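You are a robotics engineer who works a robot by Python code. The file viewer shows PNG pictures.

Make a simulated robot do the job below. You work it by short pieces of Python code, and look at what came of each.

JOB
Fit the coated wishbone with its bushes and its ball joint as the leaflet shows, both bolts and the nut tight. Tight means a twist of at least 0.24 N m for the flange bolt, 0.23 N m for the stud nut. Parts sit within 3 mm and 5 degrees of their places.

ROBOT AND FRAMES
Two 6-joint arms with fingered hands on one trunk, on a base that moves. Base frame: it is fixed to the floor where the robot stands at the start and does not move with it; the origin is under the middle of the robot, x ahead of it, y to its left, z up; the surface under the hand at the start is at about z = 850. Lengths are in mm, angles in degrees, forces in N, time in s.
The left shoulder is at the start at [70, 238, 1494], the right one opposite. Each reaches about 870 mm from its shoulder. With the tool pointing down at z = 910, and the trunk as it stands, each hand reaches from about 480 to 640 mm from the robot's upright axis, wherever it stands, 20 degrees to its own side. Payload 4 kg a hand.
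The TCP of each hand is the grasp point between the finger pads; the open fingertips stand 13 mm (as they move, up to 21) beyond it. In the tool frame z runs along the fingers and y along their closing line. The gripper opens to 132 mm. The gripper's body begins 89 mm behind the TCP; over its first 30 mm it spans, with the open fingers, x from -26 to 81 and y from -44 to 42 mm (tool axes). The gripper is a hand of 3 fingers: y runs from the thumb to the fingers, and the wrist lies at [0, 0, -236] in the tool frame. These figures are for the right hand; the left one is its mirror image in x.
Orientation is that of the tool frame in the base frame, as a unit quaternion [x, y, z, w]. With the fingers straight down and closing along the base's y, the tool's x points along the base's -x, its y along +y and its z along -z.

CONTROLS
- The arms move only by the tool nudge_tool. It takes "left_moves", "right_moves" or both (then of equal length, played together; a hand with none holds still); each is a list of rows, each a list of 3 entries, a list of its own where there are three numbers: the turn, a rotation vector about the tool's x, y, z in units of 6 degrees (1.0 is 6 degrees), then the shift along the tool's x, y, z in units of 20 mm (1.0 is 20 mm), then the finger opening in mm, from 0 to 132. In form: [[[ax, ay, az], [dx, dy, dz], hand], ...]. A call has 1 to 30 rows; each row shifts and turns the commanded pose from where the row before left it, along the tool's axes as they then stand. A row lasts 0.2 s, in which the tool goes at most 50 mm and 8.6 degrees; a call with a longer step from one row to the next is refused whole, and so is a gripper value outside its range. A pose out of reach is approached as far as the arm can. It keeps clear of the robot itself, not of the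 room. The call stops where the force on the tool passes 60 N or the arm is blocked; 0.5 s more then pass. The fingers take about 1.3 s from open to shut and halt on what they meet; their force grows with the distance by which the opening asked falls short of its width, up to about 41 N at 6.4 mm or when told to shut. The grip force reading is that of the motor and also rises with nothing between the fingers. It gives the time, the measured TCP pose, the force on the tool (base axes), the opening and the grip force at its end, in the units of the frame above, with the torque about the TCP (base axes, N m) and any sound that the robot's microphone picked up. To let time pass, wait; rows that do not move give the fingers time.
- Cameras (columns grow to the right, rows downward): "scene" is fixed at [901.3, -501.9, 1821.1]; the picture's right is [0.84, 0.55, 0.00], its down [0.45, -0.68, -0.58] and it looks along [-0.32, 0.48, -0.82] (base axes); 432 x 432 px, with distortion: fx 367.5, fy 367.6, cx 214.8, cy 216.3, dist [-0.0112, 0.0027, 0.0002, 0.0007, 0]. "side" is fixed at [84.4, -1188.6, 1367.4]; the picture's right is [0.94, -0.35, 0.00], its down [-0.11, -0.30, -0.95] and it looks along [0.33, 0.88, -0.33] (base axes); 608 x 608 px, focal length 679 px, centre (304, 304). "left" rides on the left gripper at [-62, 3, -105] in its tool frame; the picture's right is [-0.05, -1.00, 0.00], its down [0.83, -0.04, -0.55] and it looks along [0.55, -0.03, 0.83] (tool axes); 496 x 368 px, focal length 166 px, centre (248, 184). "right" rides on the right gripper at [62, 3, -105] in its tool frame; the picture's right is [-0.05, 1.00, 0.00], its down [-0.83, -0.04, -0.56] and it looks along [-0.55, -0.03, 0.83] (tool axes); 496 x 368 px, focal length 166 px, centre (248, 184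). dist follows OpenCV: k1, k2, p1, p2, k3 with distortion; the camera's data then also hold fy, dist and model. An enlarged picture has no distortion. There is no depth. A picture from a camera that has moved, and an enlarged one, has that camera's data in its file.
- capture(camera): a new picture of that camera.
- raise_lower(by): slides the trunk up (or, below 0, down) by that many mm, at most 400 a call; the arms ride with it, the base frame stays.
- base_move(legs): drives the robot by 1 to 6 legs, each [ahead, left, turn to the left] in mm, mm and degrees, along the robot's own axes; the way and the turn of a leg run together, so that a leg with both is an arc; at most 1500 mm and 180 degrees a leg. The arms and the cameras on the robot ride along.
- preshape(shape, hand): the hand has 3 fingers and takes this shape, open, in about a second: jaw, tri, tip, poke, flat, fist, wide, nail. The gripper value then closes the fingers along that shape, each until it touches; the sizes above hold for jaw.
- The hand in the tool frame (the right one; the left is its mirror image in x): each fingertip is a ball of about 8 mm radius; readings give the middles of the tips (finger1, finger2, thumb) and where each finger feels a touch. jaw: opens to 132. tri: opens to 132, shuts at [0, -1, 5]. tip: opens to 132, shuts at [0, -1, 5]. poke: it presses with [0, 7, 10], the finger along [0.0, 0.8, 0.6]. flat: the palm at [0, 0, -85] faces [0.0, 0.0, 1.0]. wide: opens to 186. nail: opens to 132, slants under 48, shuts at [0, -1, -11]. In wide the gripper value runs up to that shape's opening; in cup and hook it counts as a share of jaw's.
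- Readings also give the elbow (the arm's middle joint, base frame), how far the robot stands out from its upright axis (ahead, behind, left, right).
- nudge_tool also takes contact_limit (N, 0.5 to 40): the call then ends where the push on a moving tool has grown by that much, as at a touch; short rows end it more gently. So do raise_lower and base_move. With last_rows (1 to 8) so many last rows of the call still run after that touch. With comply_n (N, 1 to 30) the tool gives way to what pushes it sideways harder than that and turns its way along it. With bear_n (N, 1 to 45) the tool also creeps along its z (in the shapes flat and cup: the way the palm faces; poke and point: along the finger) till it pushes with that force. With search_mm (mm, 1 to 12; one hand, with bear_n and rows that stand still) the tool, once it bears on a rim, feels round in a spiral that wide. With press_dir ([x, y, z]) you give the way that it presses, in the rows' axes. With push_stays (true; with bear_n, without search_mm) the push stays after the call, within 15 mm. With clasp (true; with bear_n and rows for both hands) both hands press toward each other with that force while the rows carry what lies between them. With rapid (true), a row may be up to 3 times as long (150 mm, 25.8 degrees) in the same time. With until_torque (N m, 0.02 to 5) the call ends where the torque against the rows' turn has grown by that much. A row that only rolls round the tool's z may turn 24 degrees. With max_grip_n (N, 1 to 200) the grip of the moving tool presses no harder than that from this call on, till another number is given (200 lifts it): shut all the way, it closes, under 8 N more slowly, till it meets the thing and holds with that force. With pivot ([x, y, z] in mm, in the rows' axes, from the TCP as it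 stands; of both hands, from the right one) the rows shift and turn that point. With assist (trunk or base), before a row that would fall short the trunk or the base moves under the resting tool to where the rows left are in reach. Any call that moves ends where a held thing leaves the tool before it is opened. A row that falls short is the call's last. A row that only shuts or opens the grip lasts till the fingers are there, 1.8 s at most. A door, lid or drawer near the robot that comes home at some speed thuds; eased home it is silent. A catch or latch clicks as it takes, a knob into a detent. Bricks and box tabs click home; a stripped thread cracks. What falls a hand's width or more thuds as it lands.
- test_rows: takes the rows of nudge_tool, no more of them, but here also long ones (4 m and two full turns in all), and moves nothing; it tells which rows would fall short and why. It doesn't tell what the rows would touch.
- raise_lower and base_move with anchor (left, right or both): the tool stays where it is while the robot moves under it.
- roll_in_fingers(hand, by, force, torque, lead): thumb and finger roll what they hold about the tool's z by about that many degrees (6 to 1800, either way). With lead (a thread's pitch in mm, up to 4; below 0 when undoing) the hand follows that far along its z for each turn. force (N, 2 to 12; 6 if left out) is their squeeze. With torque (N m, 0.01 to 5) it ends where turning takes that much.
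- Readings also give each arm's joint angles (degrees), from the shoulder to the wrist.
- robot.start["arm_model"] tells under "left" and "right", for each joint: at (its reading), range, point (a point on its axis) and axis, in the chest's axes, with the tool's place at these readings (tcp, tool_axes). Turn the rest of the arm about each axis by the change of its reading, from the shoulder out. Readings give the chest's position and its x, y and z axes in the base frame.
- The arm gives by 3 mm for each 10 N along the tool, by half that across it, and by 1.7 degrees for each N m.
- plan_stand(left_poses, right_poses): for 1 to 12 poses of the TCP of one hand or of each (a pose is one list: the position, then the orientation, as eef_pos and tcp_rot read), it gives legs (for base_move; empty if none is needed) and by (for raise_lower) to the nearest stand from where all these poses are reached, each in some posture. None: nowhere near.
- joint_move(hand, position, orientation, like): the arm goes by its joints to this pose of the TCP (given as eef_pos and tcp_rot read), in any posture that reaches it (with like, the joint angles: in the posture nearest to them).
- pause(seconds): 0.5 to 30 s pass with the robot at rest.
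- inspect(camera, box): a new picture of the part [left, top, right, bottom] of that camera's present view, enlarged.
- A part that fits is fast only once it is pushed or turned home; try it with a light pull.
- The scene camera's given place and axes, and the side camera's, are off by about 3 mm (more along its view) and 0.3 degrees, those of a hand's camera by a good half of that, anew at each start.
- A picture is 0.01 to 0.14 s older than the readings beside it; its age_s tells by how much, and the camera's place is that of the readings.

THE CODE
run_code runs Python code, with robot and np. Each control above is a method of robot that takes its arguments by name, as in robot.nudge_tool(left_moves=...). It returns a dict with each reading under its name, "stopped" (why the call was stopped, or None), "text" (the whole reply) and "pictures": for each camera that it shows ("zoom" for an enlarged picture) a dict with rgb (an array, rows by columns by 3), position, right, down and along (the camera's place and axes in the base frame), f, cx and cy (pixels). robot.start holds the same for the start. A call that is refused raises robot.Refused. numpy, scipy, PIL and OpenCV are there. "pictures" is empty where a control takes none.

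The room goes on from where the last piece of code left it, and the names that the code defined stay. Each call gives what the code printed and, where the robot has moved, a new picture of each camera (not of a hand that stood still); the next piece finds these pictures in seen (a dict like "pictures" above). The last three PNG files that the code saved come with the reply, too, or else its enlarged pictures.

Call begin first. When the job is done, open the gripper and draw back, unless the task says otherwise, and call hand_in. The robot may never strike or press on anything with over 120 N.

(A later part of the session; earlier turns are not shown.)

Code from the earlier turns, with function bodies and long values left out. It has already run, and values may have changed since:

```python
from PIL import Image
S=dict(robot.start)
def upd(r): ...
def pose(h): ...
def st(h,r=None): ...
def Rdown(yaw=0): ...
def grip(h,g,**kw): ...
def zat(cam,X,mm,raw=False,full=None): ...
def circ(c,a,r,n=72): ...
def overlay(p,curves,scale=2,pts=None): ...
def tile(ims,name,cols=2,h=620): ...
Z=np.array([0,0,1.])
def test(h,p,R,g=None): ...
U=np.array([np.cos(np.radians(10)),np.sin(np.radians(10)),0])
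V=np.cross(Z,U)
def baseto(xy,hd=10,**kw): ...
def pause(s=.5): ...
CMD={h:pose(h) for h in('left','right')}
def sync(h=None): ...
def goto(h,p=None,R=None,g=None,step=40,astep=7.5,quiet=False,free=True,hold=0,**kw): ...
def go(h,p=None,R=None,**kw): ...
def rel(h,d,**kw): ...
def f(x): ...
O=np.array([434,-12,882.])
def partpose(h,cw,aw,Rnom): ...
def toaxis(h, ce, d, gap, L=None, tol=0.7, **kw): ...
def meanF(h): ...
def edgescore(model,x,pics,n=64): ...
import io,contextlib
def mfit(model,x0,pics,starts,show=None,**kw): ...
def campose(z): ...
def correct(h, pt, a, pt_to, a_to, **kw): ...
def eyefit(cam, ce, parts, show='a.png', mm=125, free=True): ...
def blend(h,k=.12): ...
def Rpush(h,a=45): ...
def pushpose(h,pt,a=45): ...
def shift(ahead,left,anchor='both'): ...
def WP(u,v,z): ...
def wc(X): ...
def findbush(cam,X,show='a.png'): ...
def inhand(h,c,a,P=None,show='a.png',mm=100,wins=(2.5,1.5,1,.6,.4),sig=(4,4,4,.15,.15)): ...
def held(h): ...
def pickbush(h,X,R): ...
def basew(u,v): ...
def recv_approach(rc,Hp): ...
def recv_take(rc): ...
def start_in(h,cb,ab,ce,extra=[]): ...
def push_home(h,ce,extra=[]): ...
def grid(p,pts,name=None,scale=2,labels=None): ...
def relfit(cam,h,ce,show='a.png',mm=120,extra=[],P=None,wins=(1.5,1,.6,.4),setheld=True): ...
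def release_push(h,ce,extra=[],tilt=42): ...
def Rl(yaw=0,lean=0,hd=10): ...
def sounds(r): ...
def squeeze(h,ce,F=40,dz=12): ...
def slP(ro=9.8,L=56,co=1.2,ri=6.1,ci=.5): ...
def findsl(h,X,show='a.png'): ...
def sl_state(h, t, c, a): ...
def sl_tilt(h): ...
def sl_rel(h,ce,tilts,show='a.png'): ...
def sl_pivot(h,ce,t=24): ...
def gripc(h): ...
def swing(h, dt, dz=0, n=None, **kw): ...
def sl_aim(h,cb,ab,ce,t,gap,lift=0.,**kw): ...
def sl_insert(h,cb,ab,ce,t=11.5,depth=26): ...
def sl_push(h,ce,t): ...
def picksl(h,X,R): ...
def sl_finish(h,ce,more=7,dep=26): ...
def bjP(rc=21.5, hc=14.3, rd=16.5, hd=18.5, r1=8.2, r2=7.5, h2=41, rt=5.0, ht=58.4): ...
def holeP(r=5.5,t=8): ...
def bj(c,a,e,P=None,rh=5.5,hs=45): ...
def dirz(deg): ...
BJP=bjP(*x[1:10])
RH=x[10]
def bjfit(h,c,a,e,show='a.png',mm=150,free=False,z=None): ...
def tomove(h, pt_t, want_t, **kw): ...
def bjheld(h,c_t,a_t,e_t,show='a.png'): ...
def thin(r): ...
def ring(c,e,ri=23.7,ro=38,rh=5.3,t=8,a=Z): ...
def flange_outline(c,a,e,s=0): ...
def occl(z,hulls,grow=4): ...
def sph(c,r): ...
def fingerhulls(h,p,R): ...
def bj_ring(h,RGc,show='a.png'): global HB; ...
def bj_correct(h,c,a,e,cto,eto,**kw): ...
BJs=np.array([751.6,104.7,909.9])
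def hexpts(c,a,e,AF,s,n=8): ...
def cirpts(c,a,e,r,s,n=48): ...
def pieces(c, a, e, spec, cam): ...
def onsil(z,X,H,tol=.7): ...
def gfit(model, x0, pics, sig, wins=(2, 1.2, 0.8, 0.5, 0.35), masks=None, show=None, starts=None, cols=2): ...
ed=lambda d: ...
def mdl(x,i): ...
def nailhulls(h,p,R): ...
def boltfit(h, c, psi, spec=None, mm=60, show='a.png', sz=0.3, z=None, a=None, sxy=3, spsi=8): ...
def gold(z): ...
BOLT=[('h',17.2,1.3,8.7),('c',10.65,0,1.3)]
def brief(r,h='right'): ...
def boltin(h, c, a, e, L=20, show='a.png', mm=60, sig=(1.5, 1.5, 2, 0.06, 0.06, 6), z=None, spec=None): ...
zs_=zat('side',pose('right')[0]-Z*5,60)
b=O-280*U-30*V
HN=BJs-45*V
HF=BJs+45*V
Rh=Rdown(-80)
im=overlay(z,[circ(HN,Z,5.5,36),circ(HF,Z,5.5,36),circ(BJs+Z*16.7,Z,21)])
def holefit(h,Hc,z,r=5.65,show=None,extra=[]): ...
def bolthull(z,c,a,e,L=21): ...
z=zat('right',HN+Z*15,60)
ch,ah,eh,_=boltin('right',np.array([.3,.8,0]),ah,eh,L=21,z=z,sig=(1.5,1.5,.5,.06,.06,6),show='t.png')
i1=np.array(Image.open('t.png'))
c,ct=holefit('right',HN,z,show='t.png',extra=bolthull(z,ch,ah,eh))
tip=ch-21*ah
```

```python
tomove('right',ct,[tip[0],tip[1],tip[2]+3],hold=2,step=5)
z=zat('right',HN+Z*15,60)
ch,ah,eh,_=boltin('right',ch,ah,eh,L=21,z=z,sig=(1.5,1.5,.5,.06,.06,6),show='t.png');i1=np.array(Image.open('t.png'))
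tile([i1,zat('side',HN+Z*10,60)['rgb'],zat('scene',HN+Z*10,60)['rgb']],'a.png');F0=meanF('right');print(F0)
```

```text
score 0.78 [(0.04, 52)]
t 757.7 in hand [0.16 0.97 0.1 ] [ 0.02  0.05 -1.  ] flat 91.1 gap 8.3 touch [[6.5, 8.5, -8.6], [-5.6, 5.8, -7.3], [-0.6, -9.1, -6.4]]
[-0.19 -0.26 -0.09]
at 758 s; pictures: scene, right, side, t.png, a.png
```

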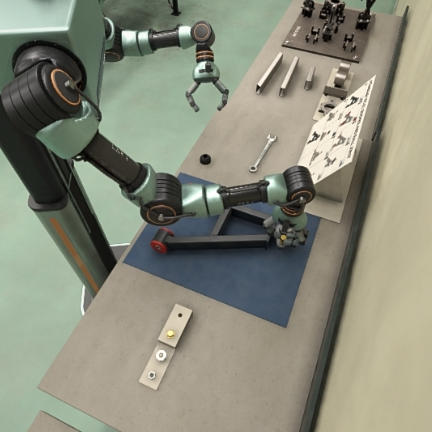

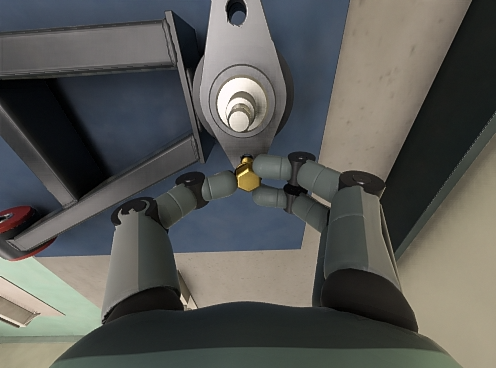

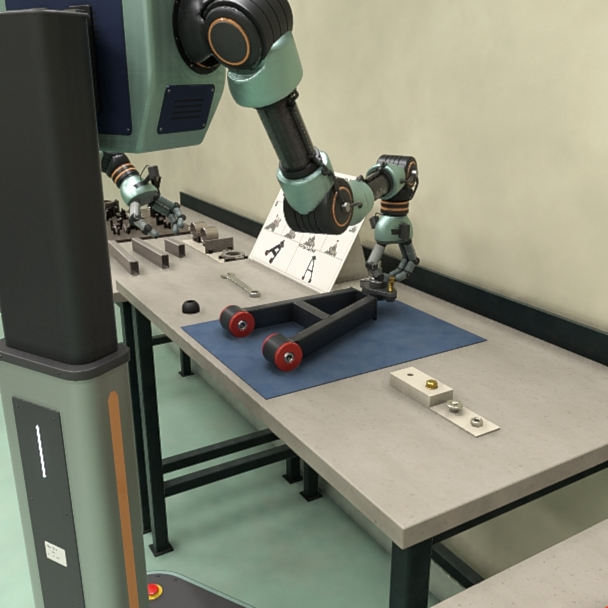

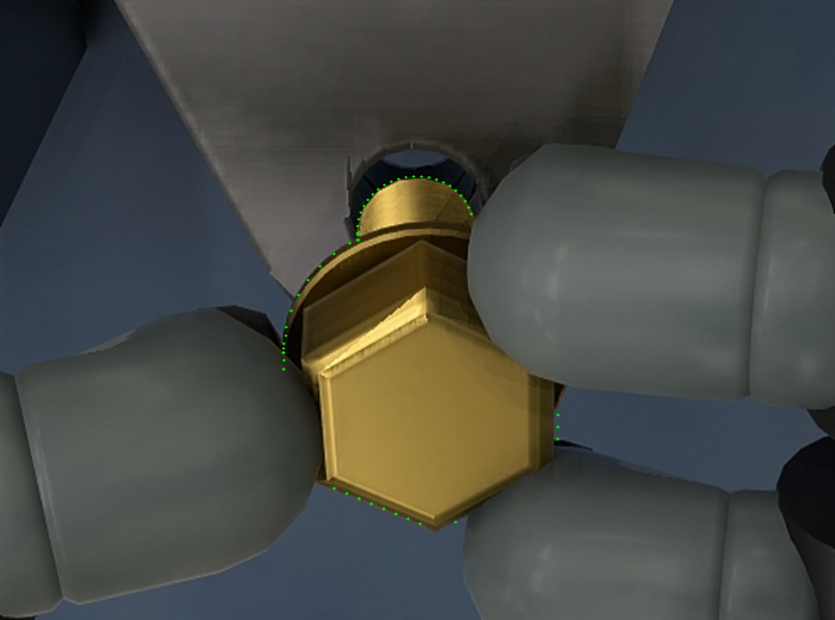

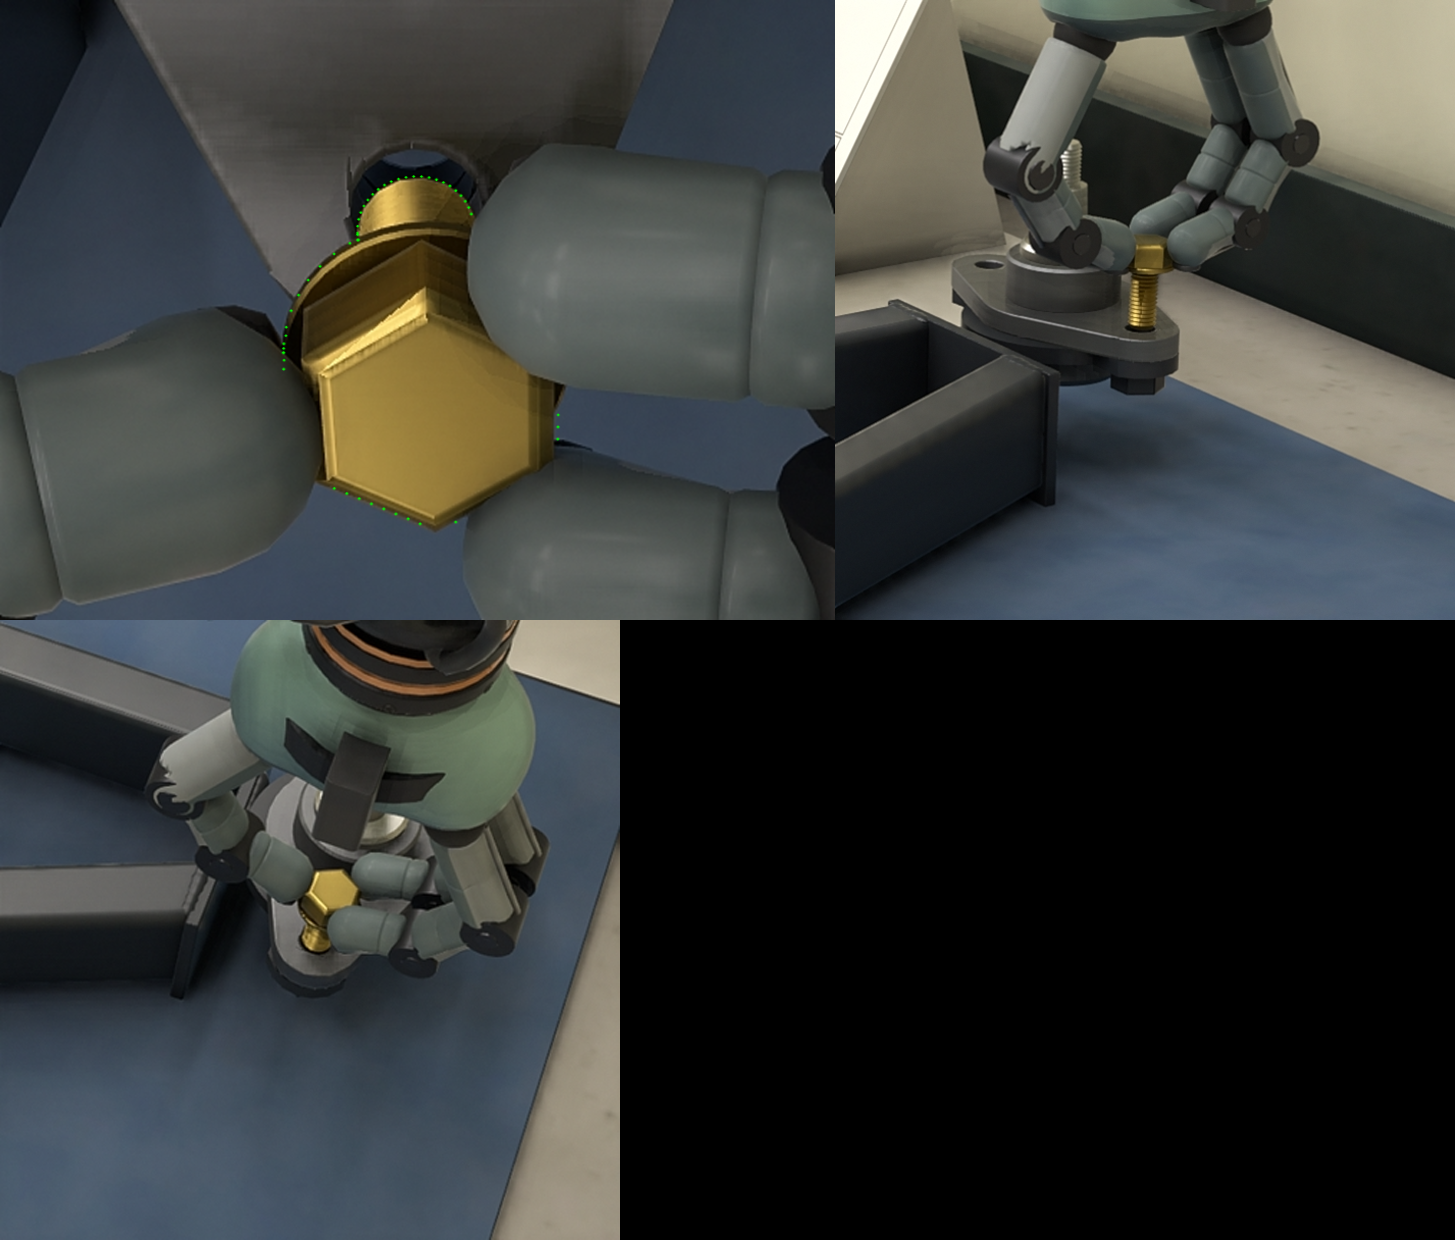

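```python
rel('right',V*.5-U*.2,quiet=True,free=False,hold=1)
r=rel('right',-Z*7,contact_limit=2.5,step=1.5,free=False);print(meanF('right')-F0)
if not r['stopped']:
    r=rel('right',-Z*13-U*.7,contact_limit=2.5,step=1.5,free=False);print(meanF('right')-F0)
brief(r)
z=zat('right',HN+Z*10,60)
ch,ah,eh,_=boltin('right',ch,ah,eh,L=0,z=z,sig=(1.5,1.5,.5,.04,.04,6),show='t.png');i1=np.array(Image.open('t.png'))
tile([i1,zat('side',HN+Z*10,60)['rgb']],'a.png')
```

```text
right t 760.1 p [758.8  62.8 925.3] z [-0. -0. -1.] y [ 0.98  0.18 -0.  ] F [0.4, 0.2, 0.1] T [0.0, -0.01, -0.02] gap 8.3 gf 2.7 stop None
   err [-0.85  1.56 -0.18] 0.19
[0.4  0.13 0.03]
right t 762.8 p [758.6  61.4 917.3] z [-0.  0. -1.] y [0.98 0.17 0.  ] F [0.8, -1.9, -0.2] T [0.02, -0.02, -0.02] gap 8.4 gf 2.8 stop stopped in row 8 (right hand): the force on the tool changed by as much as was asked; the commanded pose now lies on the row's line, as far along as the tool got
   err [-0.36  0.29  4.82] 0.17
[ 1.04 -1.64  0.57]
right_finger_gap: 8.4 | right_grip_force: 2.8 | right_fingertips: [[11.6, 12.4, -9.5], [-12.2, 10.6, -10.5], [-0.6, -15.5, -12.5]] | right_touch: [[5.9, 6.7, -7.1], [-7.1, 6.6, -6.0], [-0.3, -7.5, -10.8]] | right joints allow a turn about the tool's z of: [140.0, -200.0] | stopped in row 8 (right hand): the force on the tool changed by as much as was asked; the commanded pose now lies on the row's line, as far along as the tool got
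score 0.71 [(0.09, 33)]
t 763.3 in hand [0.22 0.69 0.19] [ 0.01  0.04 -1.  ] flat 90.5 gap 8.4 touch [[6.0, 7.5, -7.2], [-6.6, 6.9, -6.6], [-0.3, -7.5, -10.6]]
at 763 s; pictures: scene, right, side, t.png, a.png
```

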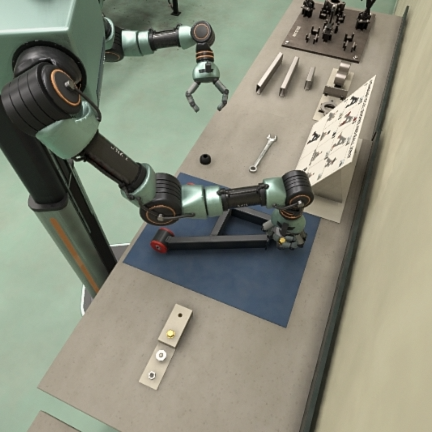

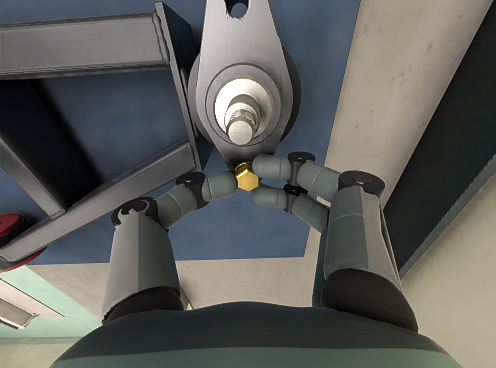

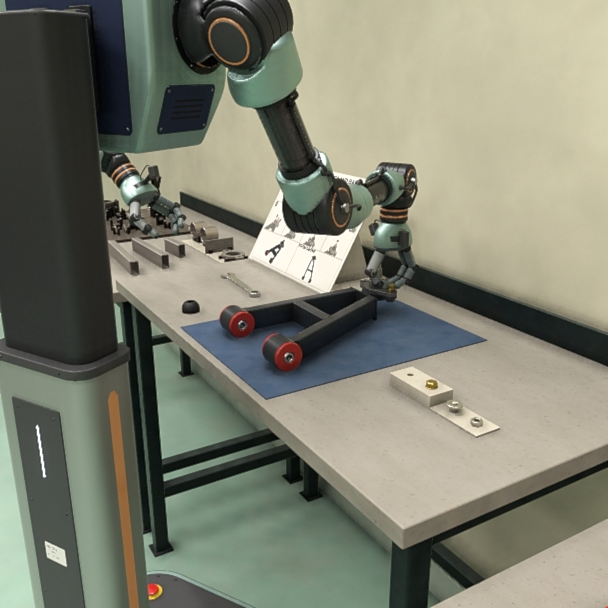

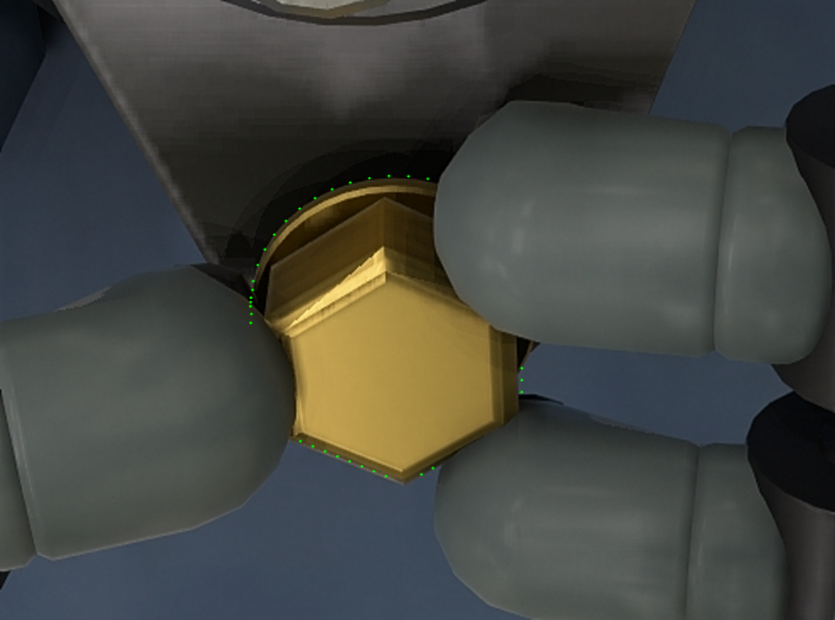

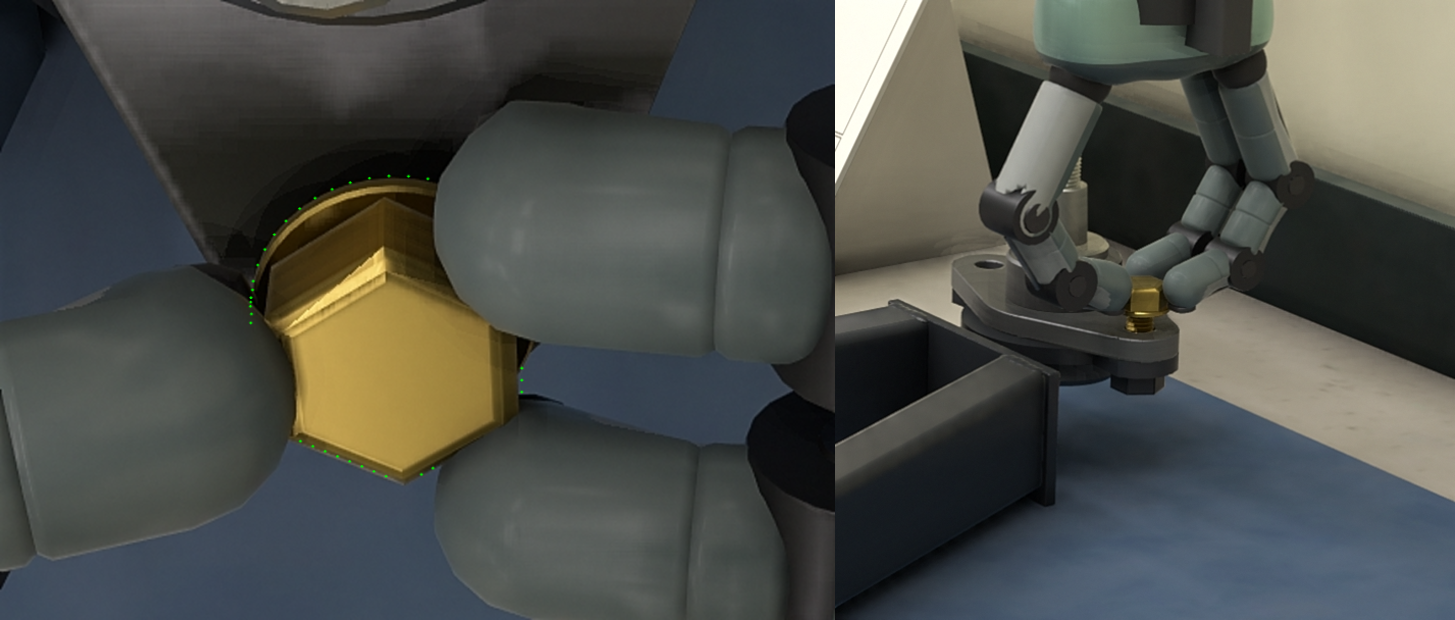

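```python
rel('right',U*.3-V*.5,quiet=True,free=False,hold=1);print(meanF('right')-F0)
grip('right',24);pause(1)
c,psi,ct=boltfit('right',HN+Z*7+U,10.,sz=2,z=gold(zat('right',HN+Z*12,60)),show='t.png');i1=np.array(Image.open('t.png'))
tile([i1,zat('side',HN+Z*10,60)['rgb']],'a.png');brief(S);print(meanF('right'))
```

```text
[ 0.7  -1.63  0.09]
score 0.94 [(0.02, 66)]
base [760.07  59.67 915.97  11.58] tool [-1.    0.84  1.2 ]
right_mean force: [0.15, 0.1, -0.02] | right_finger_gap: 24.4 | right_grip_force: 0.0 | right_fingertips: [[12.7, 20.0, -10.0], [-12.0, 21.2, -11.6], [-0.2, -20.6, -11.5]]
[ 0.22  0.02 -0.02]
at 767 s; pictures: scene, right, side, t.png, a.png
```

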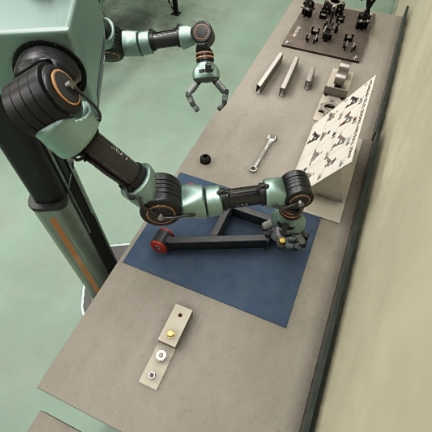

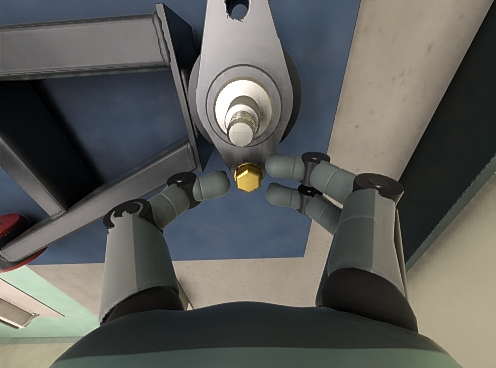

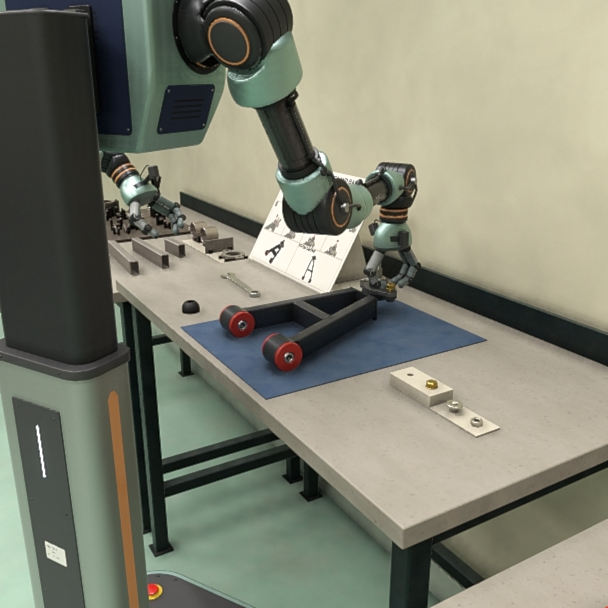

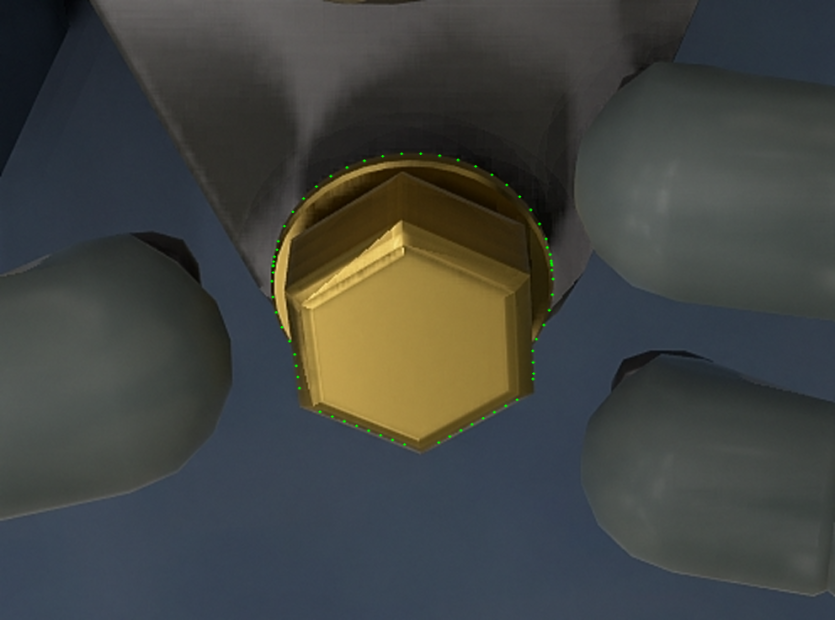

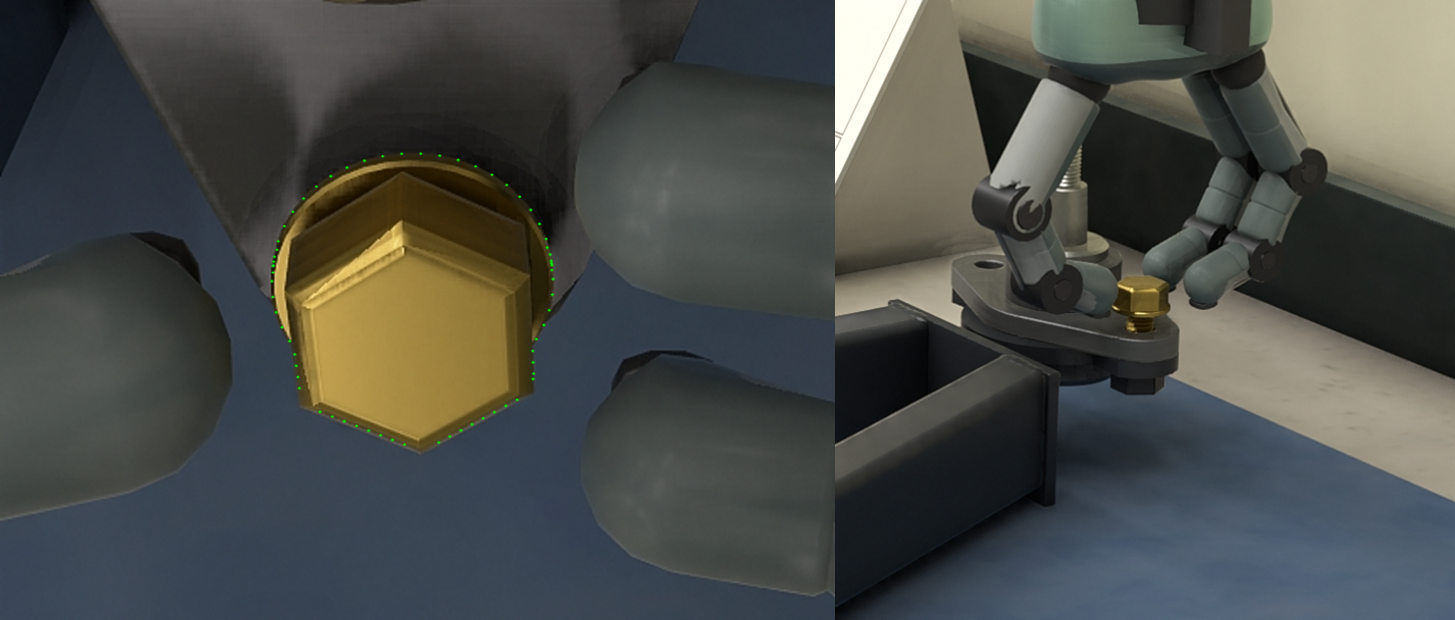

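```python
tomove('right',ct,[0.2,1.0,-0.9],hold=2)
c,psi,ct=boltfit('right',c,psi,sz=2,z=gold(zat('right',HN+Z*12,60)),show=None)
p0,R0=pose('right');t0=S['clock']
r=upd(robot.roll_in_fingers(hand='right',by=30,force=4,lead=1.5,torque=.15));brief(r);print(S['clock']-t0,(R0.inv()*pose('right')[1]).as_rotvec(degrees=True),pose('right')[0]-p0,S['right_joint angles'])
z=gold(zat('right',HN+Z*12,60))
tile([z['rgb'],zat('side',HN+Z*10,60)['rgb']],'a.png')
```

```text
score 0.9 [(0.06, 67)]
base [759.56  61.   916.65  11.73] tool [ 0.64  0.11 -1.48]
right_mean force: [-0.27, 0.41, -0.06] | right_finger_gap: 15.8 | right_grip_force: 0.0 | right_fingertips: [[12.4, 16.9, -10.0], [-12.7, 16.6, -10.4], [-0.5, -17.7, -12.3]] | fingers rolled: 30.0 | strokes: 1
6.2000000000000455 [-0.37  0.02 29.86] [-1.1  1.7 -0.9] [26.1, 3.2, 0.0, 69.5, 3.0, -95.3, 57.9]
at 774 s; pictures: scene, right, side, a.png
```

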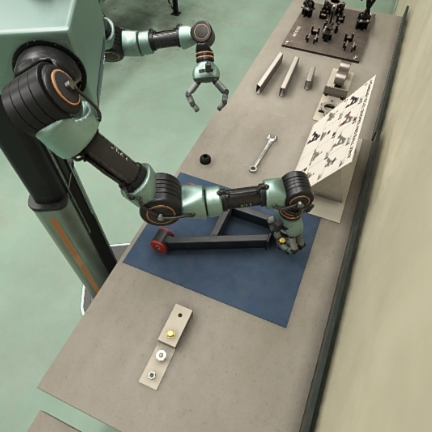

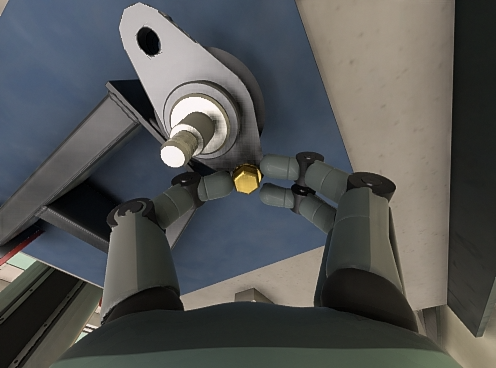

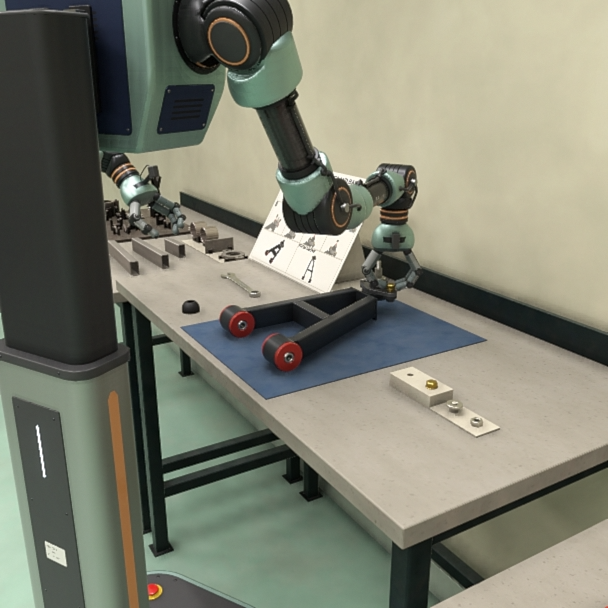

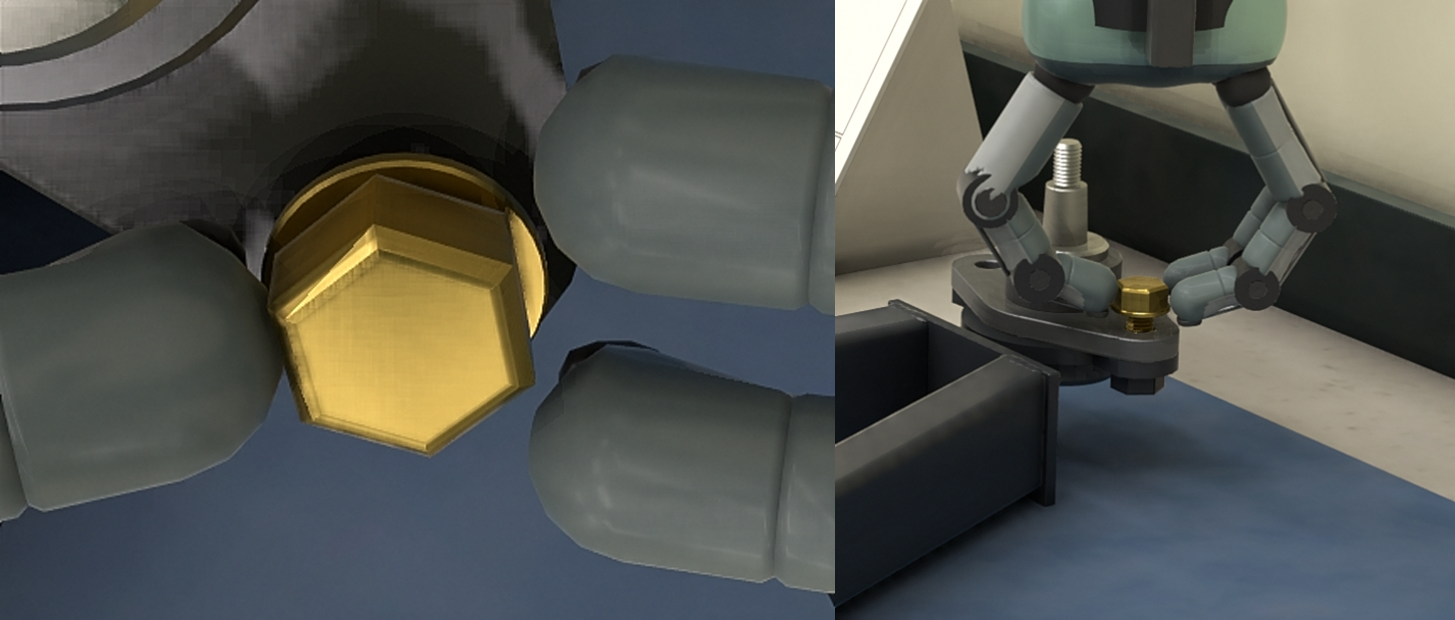

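```python
def seehex(h,c,psi,spec=None,fn=gold,sz=1.,show=None):
    z=fn(zat(h,c+Z*5,60));p,R=campose(z);spec=spec or BOLT
    m=lambda x,i:(x[:3],Z,ed(x[3]),spec)
    with contextlib.redirect_stdout(io.StringIO()) as o:
        x=gfit(m,np.r_[c,psi],[z],[3,3,sz,30],wins=(1.8,1.1,.7,.45),masks=[occl(z,nailhulls(h,p,R),2)],starts=[np.r_[0,0,0,k] for k in(0,20,-20)],show=show)
    return x[:3],x[3],R.inv().apply(x[:3]-p),o.getvalue().split()[1]
def yawof(R): y=R.apply([0,1,0]);return (np.degrees(np.arctan2(y[1],y[0]))-90+180)%360-180
OFF=np.array([.2,1.,-.9])
def at(h,ax,yaw,**kw):
    R=Rdown(yaw);kw.setdefault('quiet',True);return goto(h,ax-R.apply(OFF),R,free=False,**kw)
def meanT(h):
    return np.array(S[h+'_ft_torque'])
sync('right');grip('right',22)
c,psi,ct,sc=seehex('right',c,psi-20);print(c,psi,ct,sc)
AX=CMD['right'][0]+CMD['right'][1].apply(ct)     # bolt's under-head centre in commanded coordinates
for k in range(3):
    at('right',AX,-68,g=22,astep=8.4,hold=1)
    c,psi,ct,sc=seehex('right',c,psi);print('before',c,round(psi,1),ct,sc)
    grip('right',0,max_grip_n=8);Fa=meanF('right');gp=S['right_finger_gap'];tc=S.get('right_touch')
    AX=AX-Z*.25
    r=at('right',AX,-118,astep=6,until_torque=.15);Fb=meanF('right')
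    print(' F',Fa,Fb,'T',S['right_ft_torque'],'gap',gp,S['right_finger_gap'],tc,r['stopped'],r.get('heard'))
    grip('right',22)
    c,psi,ct,sc=seehex('right',c,psi-55,show='t.png');print('after',c,round(psi,1),ct,sc,S['clock'])
tile([np.array(Image.open('t.png')),zat('side',HN+Z*10,60)['rgb']],'a.png')
```

```text
[759.59  60.51 917.69] -11.918397608939234 [-0.73 -0.42 -0.95] 0.8
before [759.78  59.66 917.02] -10.7 [ 0.6   1.72 -2.01] 0.81
 F [ 1.11 -0.02 -0.06] [2.5  1.6  0.14] T [0.0, -0.02, -0.01] gap 9.8 8.6 [[7.9, 8.9, -6.1], [-7.7, 6.5, -6.0], [1.2, -9.5, -11.9]] None None
after [760.8   60.84 917.36] -61.4 [ 0.94  1.32 -1.22] 0.82 781.8
before [759.89  60.04 917.43] -61.3 [ 0.42  1.38 -1.19] 0.83
 F [ 2.7  -1.78 -0.07] [ 2.24 -0.26  0.33] T [-0.02, 0.01, 0.01] gap 8.6 8.7 [[8.2, 8.1, -5.6], [-6.6, 7.1, -8.6], [-0.8, -8.8, -11.3]] None None
after [759.01  60.91 917.01] -108.1 [ 0.26  1.82 -0.67] 0.8 789.6
before [759.74  60.4  916.55] -108.4 [-0.71  1.75 -0.67] 0.89
 F [2.28 0.76 0.59] [ 3.88  0.31 -0.11] T [-0.05, 0.02, 0.0] gap 11.3 11.1 [[7.1, 8.7, -3.0], [-6.4, 8.7, -4.5], [-1.7, -9.0, -5.5]] None None
after [759.58  59.74 916.5 ] -157.0 [ 0.29  2.41 -0.57] 0.89 796.9
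at 797 s; pictures: scene, right, side, t.png, a.png
```

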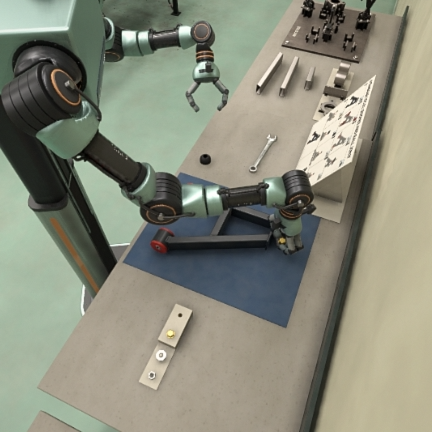

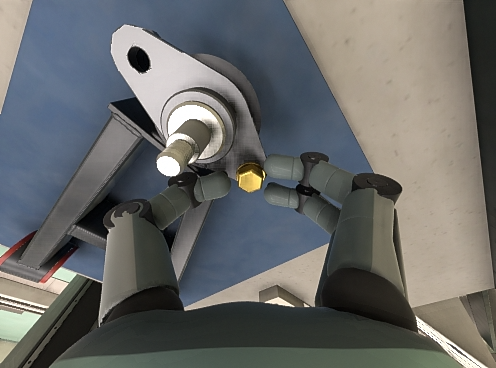

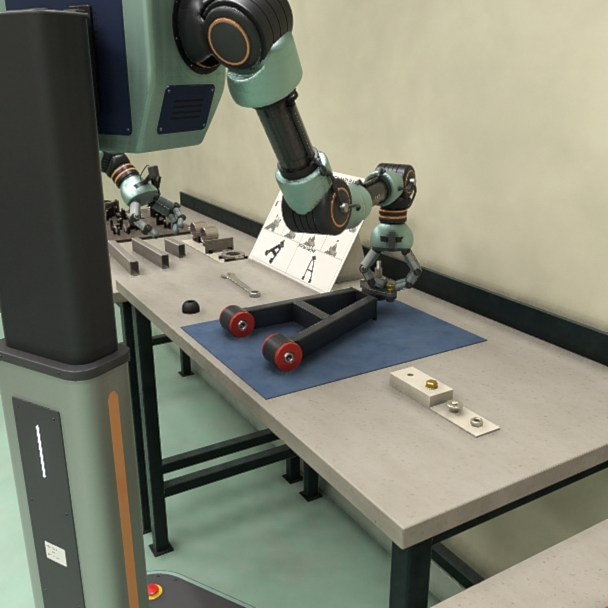

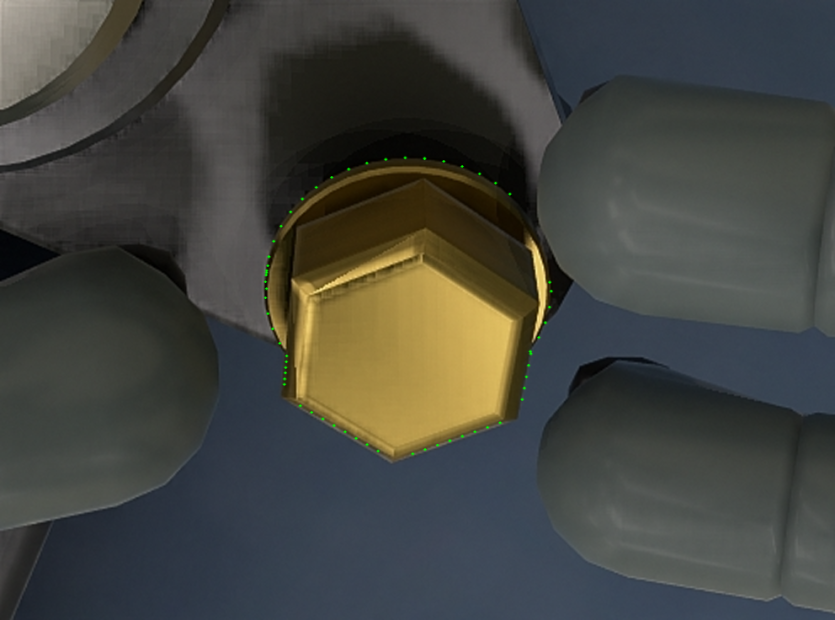

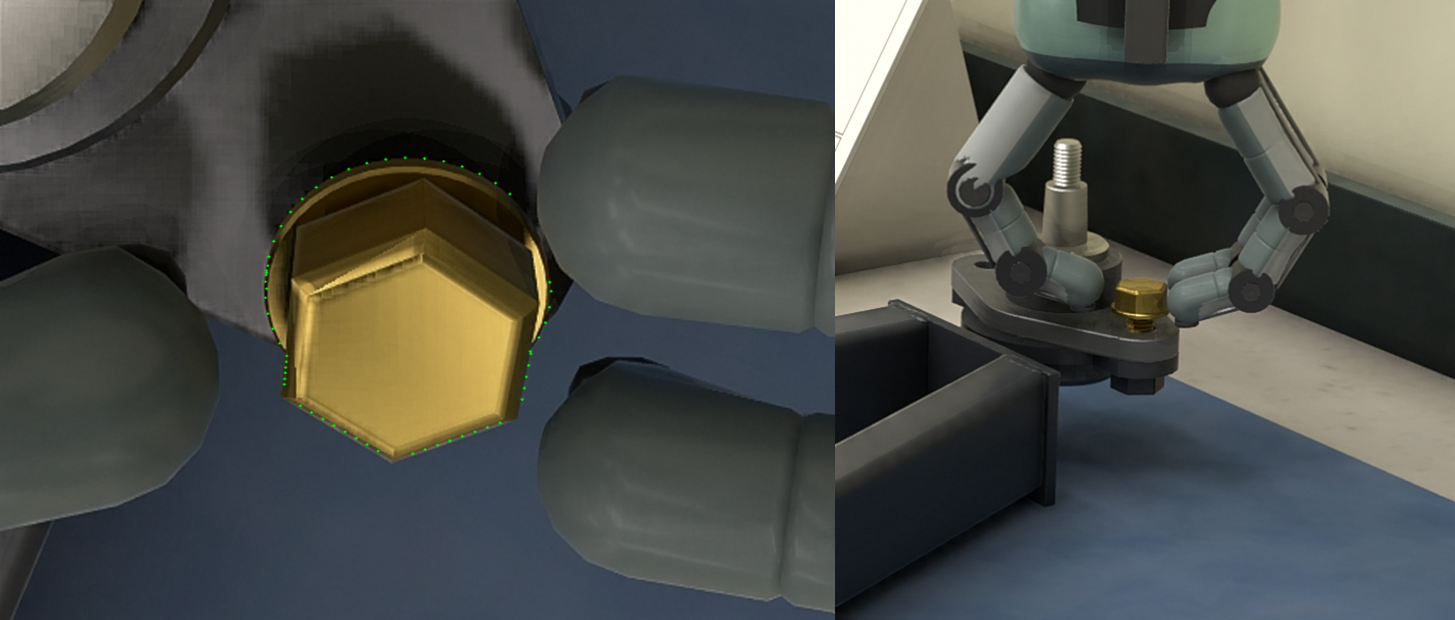

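```python
def sidez(c,psi,spec=None,fn=gold,show=None,cam='side'):
    z=fn(zat(cam,c+Z*5,60));rt=np.array(z['right']);spec=spec or BOLT
    with contextlib.redirect_stdout(io.StringIO()) as o:
        x=gfit(lambda x,i:(c+rt*x[0]+Z*x[1],Z,ed(psi),spec),[0,0],[z],[2,2],wins=(1.8,1.1,.7),show=show,masks=[lambda uv,X:X[:,2]>c[2]+3])
    return x[0],c[2]+x[1],z
def strokes(n,y0,y1,gf=8,lim=.15,spec=None,fn=gold,op=22,side=True):
    global AX,c,psi,ct
    h='right'
    for k in range(n):
        at(h,AX,y0,g=op,astep=8.4,hold=1)
        grip(h,0,max_grip_n=gf);Fa=meanF(h);gp=S['right_finger_gap']
        r=at(h,AX-Z*1.5*abs(y1-y0)/360,y1,astep=6,until_torque=lim);stp=r['stopped'];hd=r.get('heard');Fb=meanF(h);T=S['right_ft_torque'];yy=yawof(pose(h)[1]);tc=S.get('right_touch')
        grip(h,op)
        ps0=psi;c,psi,ct,sc=seehex(h,c,psi+(yy-y0),spec=spec,fn=fn,sz=.5,show='t.png')
        AX=AX+Z*1.5*(psi-ps0)/360+.1*((Fa+Fb)[0]/2*U+(Fa+Fb)[1]/2*V)
        sz_=sidez(CS,psi,spec,fn)[1] if side else 0
        if side: CS[2]=sz_
        print(f"{S['clock']:.0f} d{psi-ps0:.0f} psi {psi:.0f} ct {ct.round(1)} sc {sc} zside {sz_:.2f} AXz {AX[2]:.2f} F {Fa.round(1)} {Fb.round(1)} Tz {T[2]} gap {gp}",stp or '',hd or '')
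        if stp or np.abs(Fb).max()>8: print(yy,tc);break
CS=np.array([759.8,60.2,916.5]);print(sidez(CS,psi)[:2])
AX=AX+U*.7
strokes(10,-68,-118)
_,_,zs_=sidez(CS,psi,show='s.png')
tile([np.array(Image.open('t.png')),np.array(Image.open('s.png'))],'a.png')
```

```text
(np.float64(-1.520657447474753), np.float64(919.225833976361))
805 d-48 psi -205 ct [-1.5 -0.4  1.3] sc 0.85 zside 915.27 AXz 914.80 F [2.  1.4 0.6] [4.6 1.2 1.5] Tz 0.03 gap 7.9  
812 d-48 psi -253 ct [ 0.1  1.  -0.7] sc 0.75 zside 915.17 AXz 914.60 F [ 1.3 -1.4  0.1] [ 0.1 -1.8 -0.4] Tz 0.0 gap 11.8  
821 d-51 psi -304 ct [0.9 0.  0.4] sc 0.8 zside 915.07 AXz 914.39 F [ 0.9 -0.2  1.3] [-1.6 -3.2  2.5] Tz 0.04 gap 10.7  
828 d-28 psi -332 ct [ 0.5 -0.  -1.3] sc 0.83 zside 914.76 AXz 914.27 F [-0.7 -0.7  0. ] [ 0.4 -1.4  3.1] Tz -0.01 gap 10.2  
835 d-47 psi -379 ct [-0.4 -0.3  0.5] sc 0.85 zside 914.66 AXz 914.08 F [ 1.8 -0.3  0.9] [-1.7 -2.6  0.8] Tz 0.0 gap 8.7  
843 d-49 psi -428 ct [ 2.4 -0.   0.1] sc 0.77 zside 913.96 AXz 913.87 F [ 0.8 -0.8  1.5] [-3.2 -2.7  0.9] Tz 0.0 gap 7.6  
852 d-50 psi -478 ct [ 1.9 -0.4  0.8] sc 0.72 zside 914.13 AXz 913.66 F [1.6 0.2 1.2] [-0.9 -1.5  3.3] Tz 0.04 gap 8.0  
860 d-37 psi -515 ct [ 0.8 -1.2  1.5] sc 0.89 zside 914.78 AXz 913.51 F [ 0.7 -0.2 -0. ] [-2.7  1.5  2.4] Tz 0.05 gap 8.9  
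868 d-47 psi -562 ct [2.  0.4 0.1] sc 0.84 zside 913.57 AXz 913.31 F [-0.2 -0.8  0. ] [-3.5 -3.4  1.1] Tz 0.04 gap 7.6  
876 d-48 psi -610 ct [2.8 0.5 1.1] sc 0.83 zside 913.28 AXz 913.11 F [ 0.7 -0.6  0.5] [-3.8 -2.7  0.6] Tz 0.02 gap 8.4
at 876 s; pictures: scene, side, t.png, s.png, a.png
```

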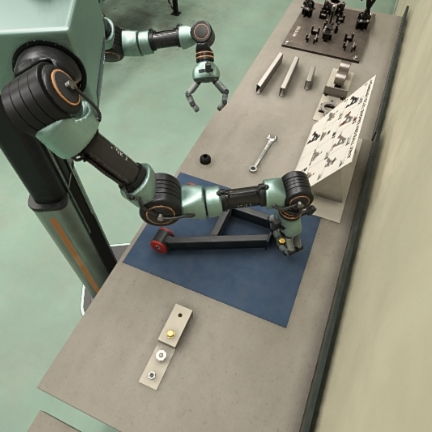

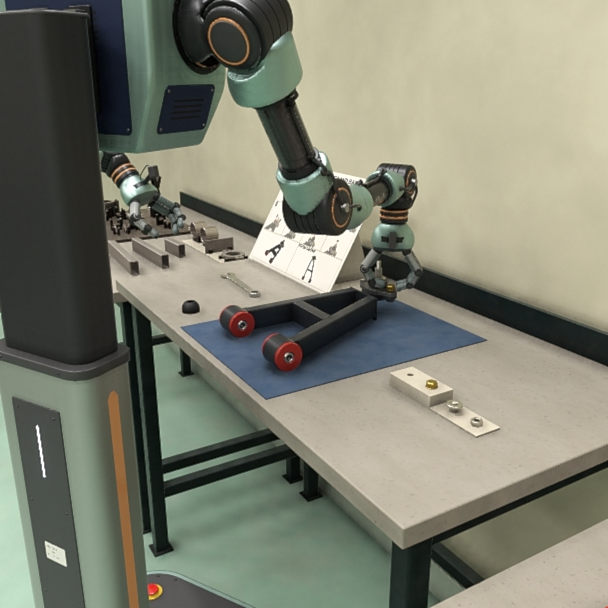

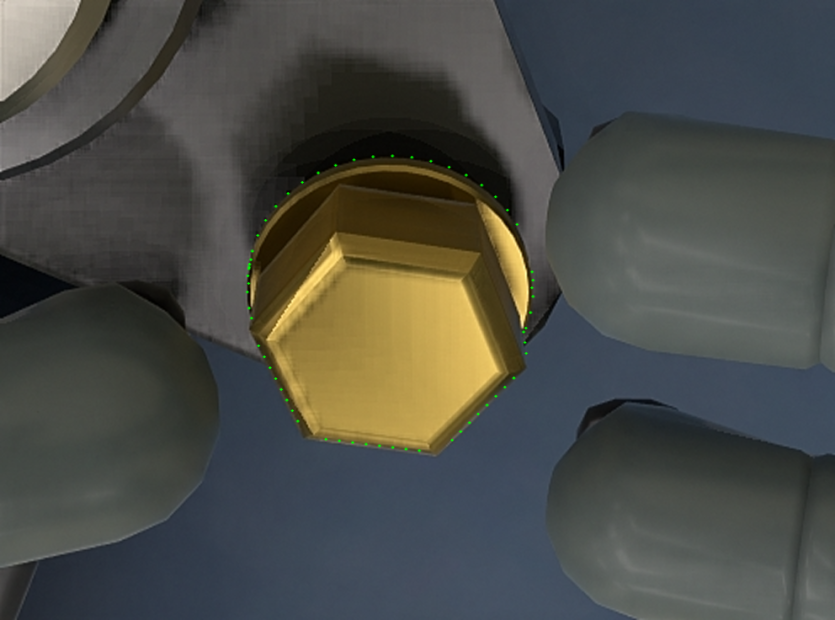

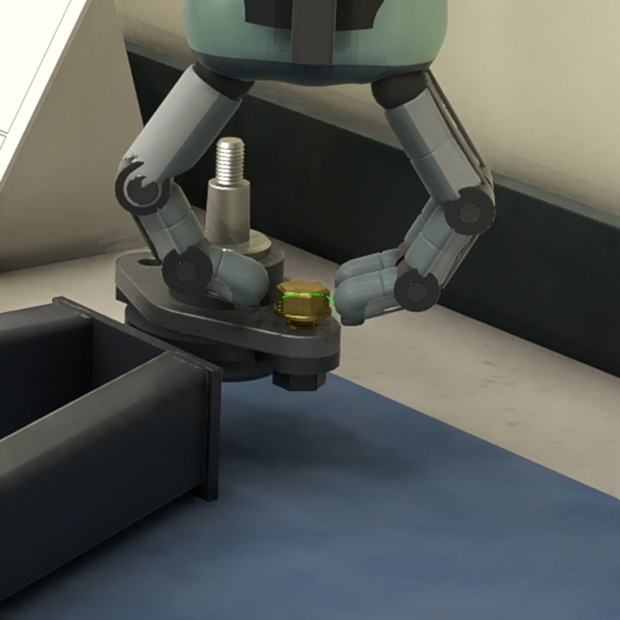

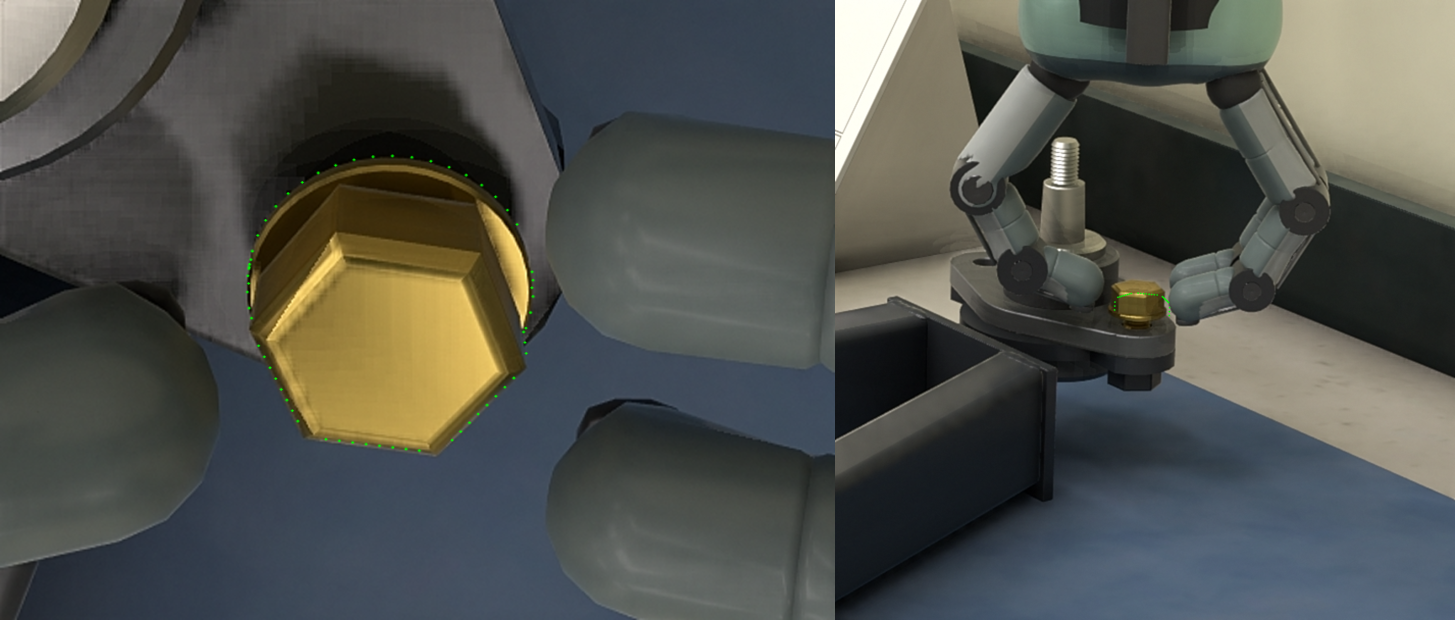

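```python
def seehex(h,ct0,psi,spec=None,fn=gold,sz=2.,show=None):
    p,R=pose(h);z=fn(zat(h,p+R.apply(ct0)+Z*5,60));p,R=campose(z);spec=spec or BOLT;c=p+R.apply(ct0)
    m=lambda x,i:(x[:3],Z,ed(x[3]),spec)
    with contextlib.redirect_stdout(io.StringIO()) as o:
        x=gfit(m,np.r_[c,psi],[z],[3,3,sz,30],wins=(2.5,1.5,.9,.5),masks=[occl(z,nailhulls(h,p,R),2)],starts=[np.r_[0,0,0,k] for k in(0,20,-20)],show=show)
    return x[:3],x[3],R.inv().apply(x[:3]-p),o.getvalue().split()[1]
for z0 in(-1,2): print(seehex('right',np.array([2.8,.5,z0]),psi))
c,psi,ct,sc=seehex('right',ct,psi)
rt=np.array(zs_['right']);CS=np.array([759.8,60.2,917.3])-1.5*rt
print(sidez(CS,psi,show='s.png')[:2])
tile([zat('right',c+V*25,130)['rgb'],np.array(Image.open('s.png'))],'a.png')
```

```text
(array([758.69,  59.58, 914.45]), np.float64(-610.27127870731), array([2.74, 0.45, 1.24]), '0.83')
(array([758.58,  59.41, 914.12]), np.float64(-610.3470177759823), array([2.55, 0.44, 1.57]), '0.84')
(np.float64(-1.4461692978765366), np.float64(917.3224602803591))
at 876 s; pictures: s.png, a.png
```

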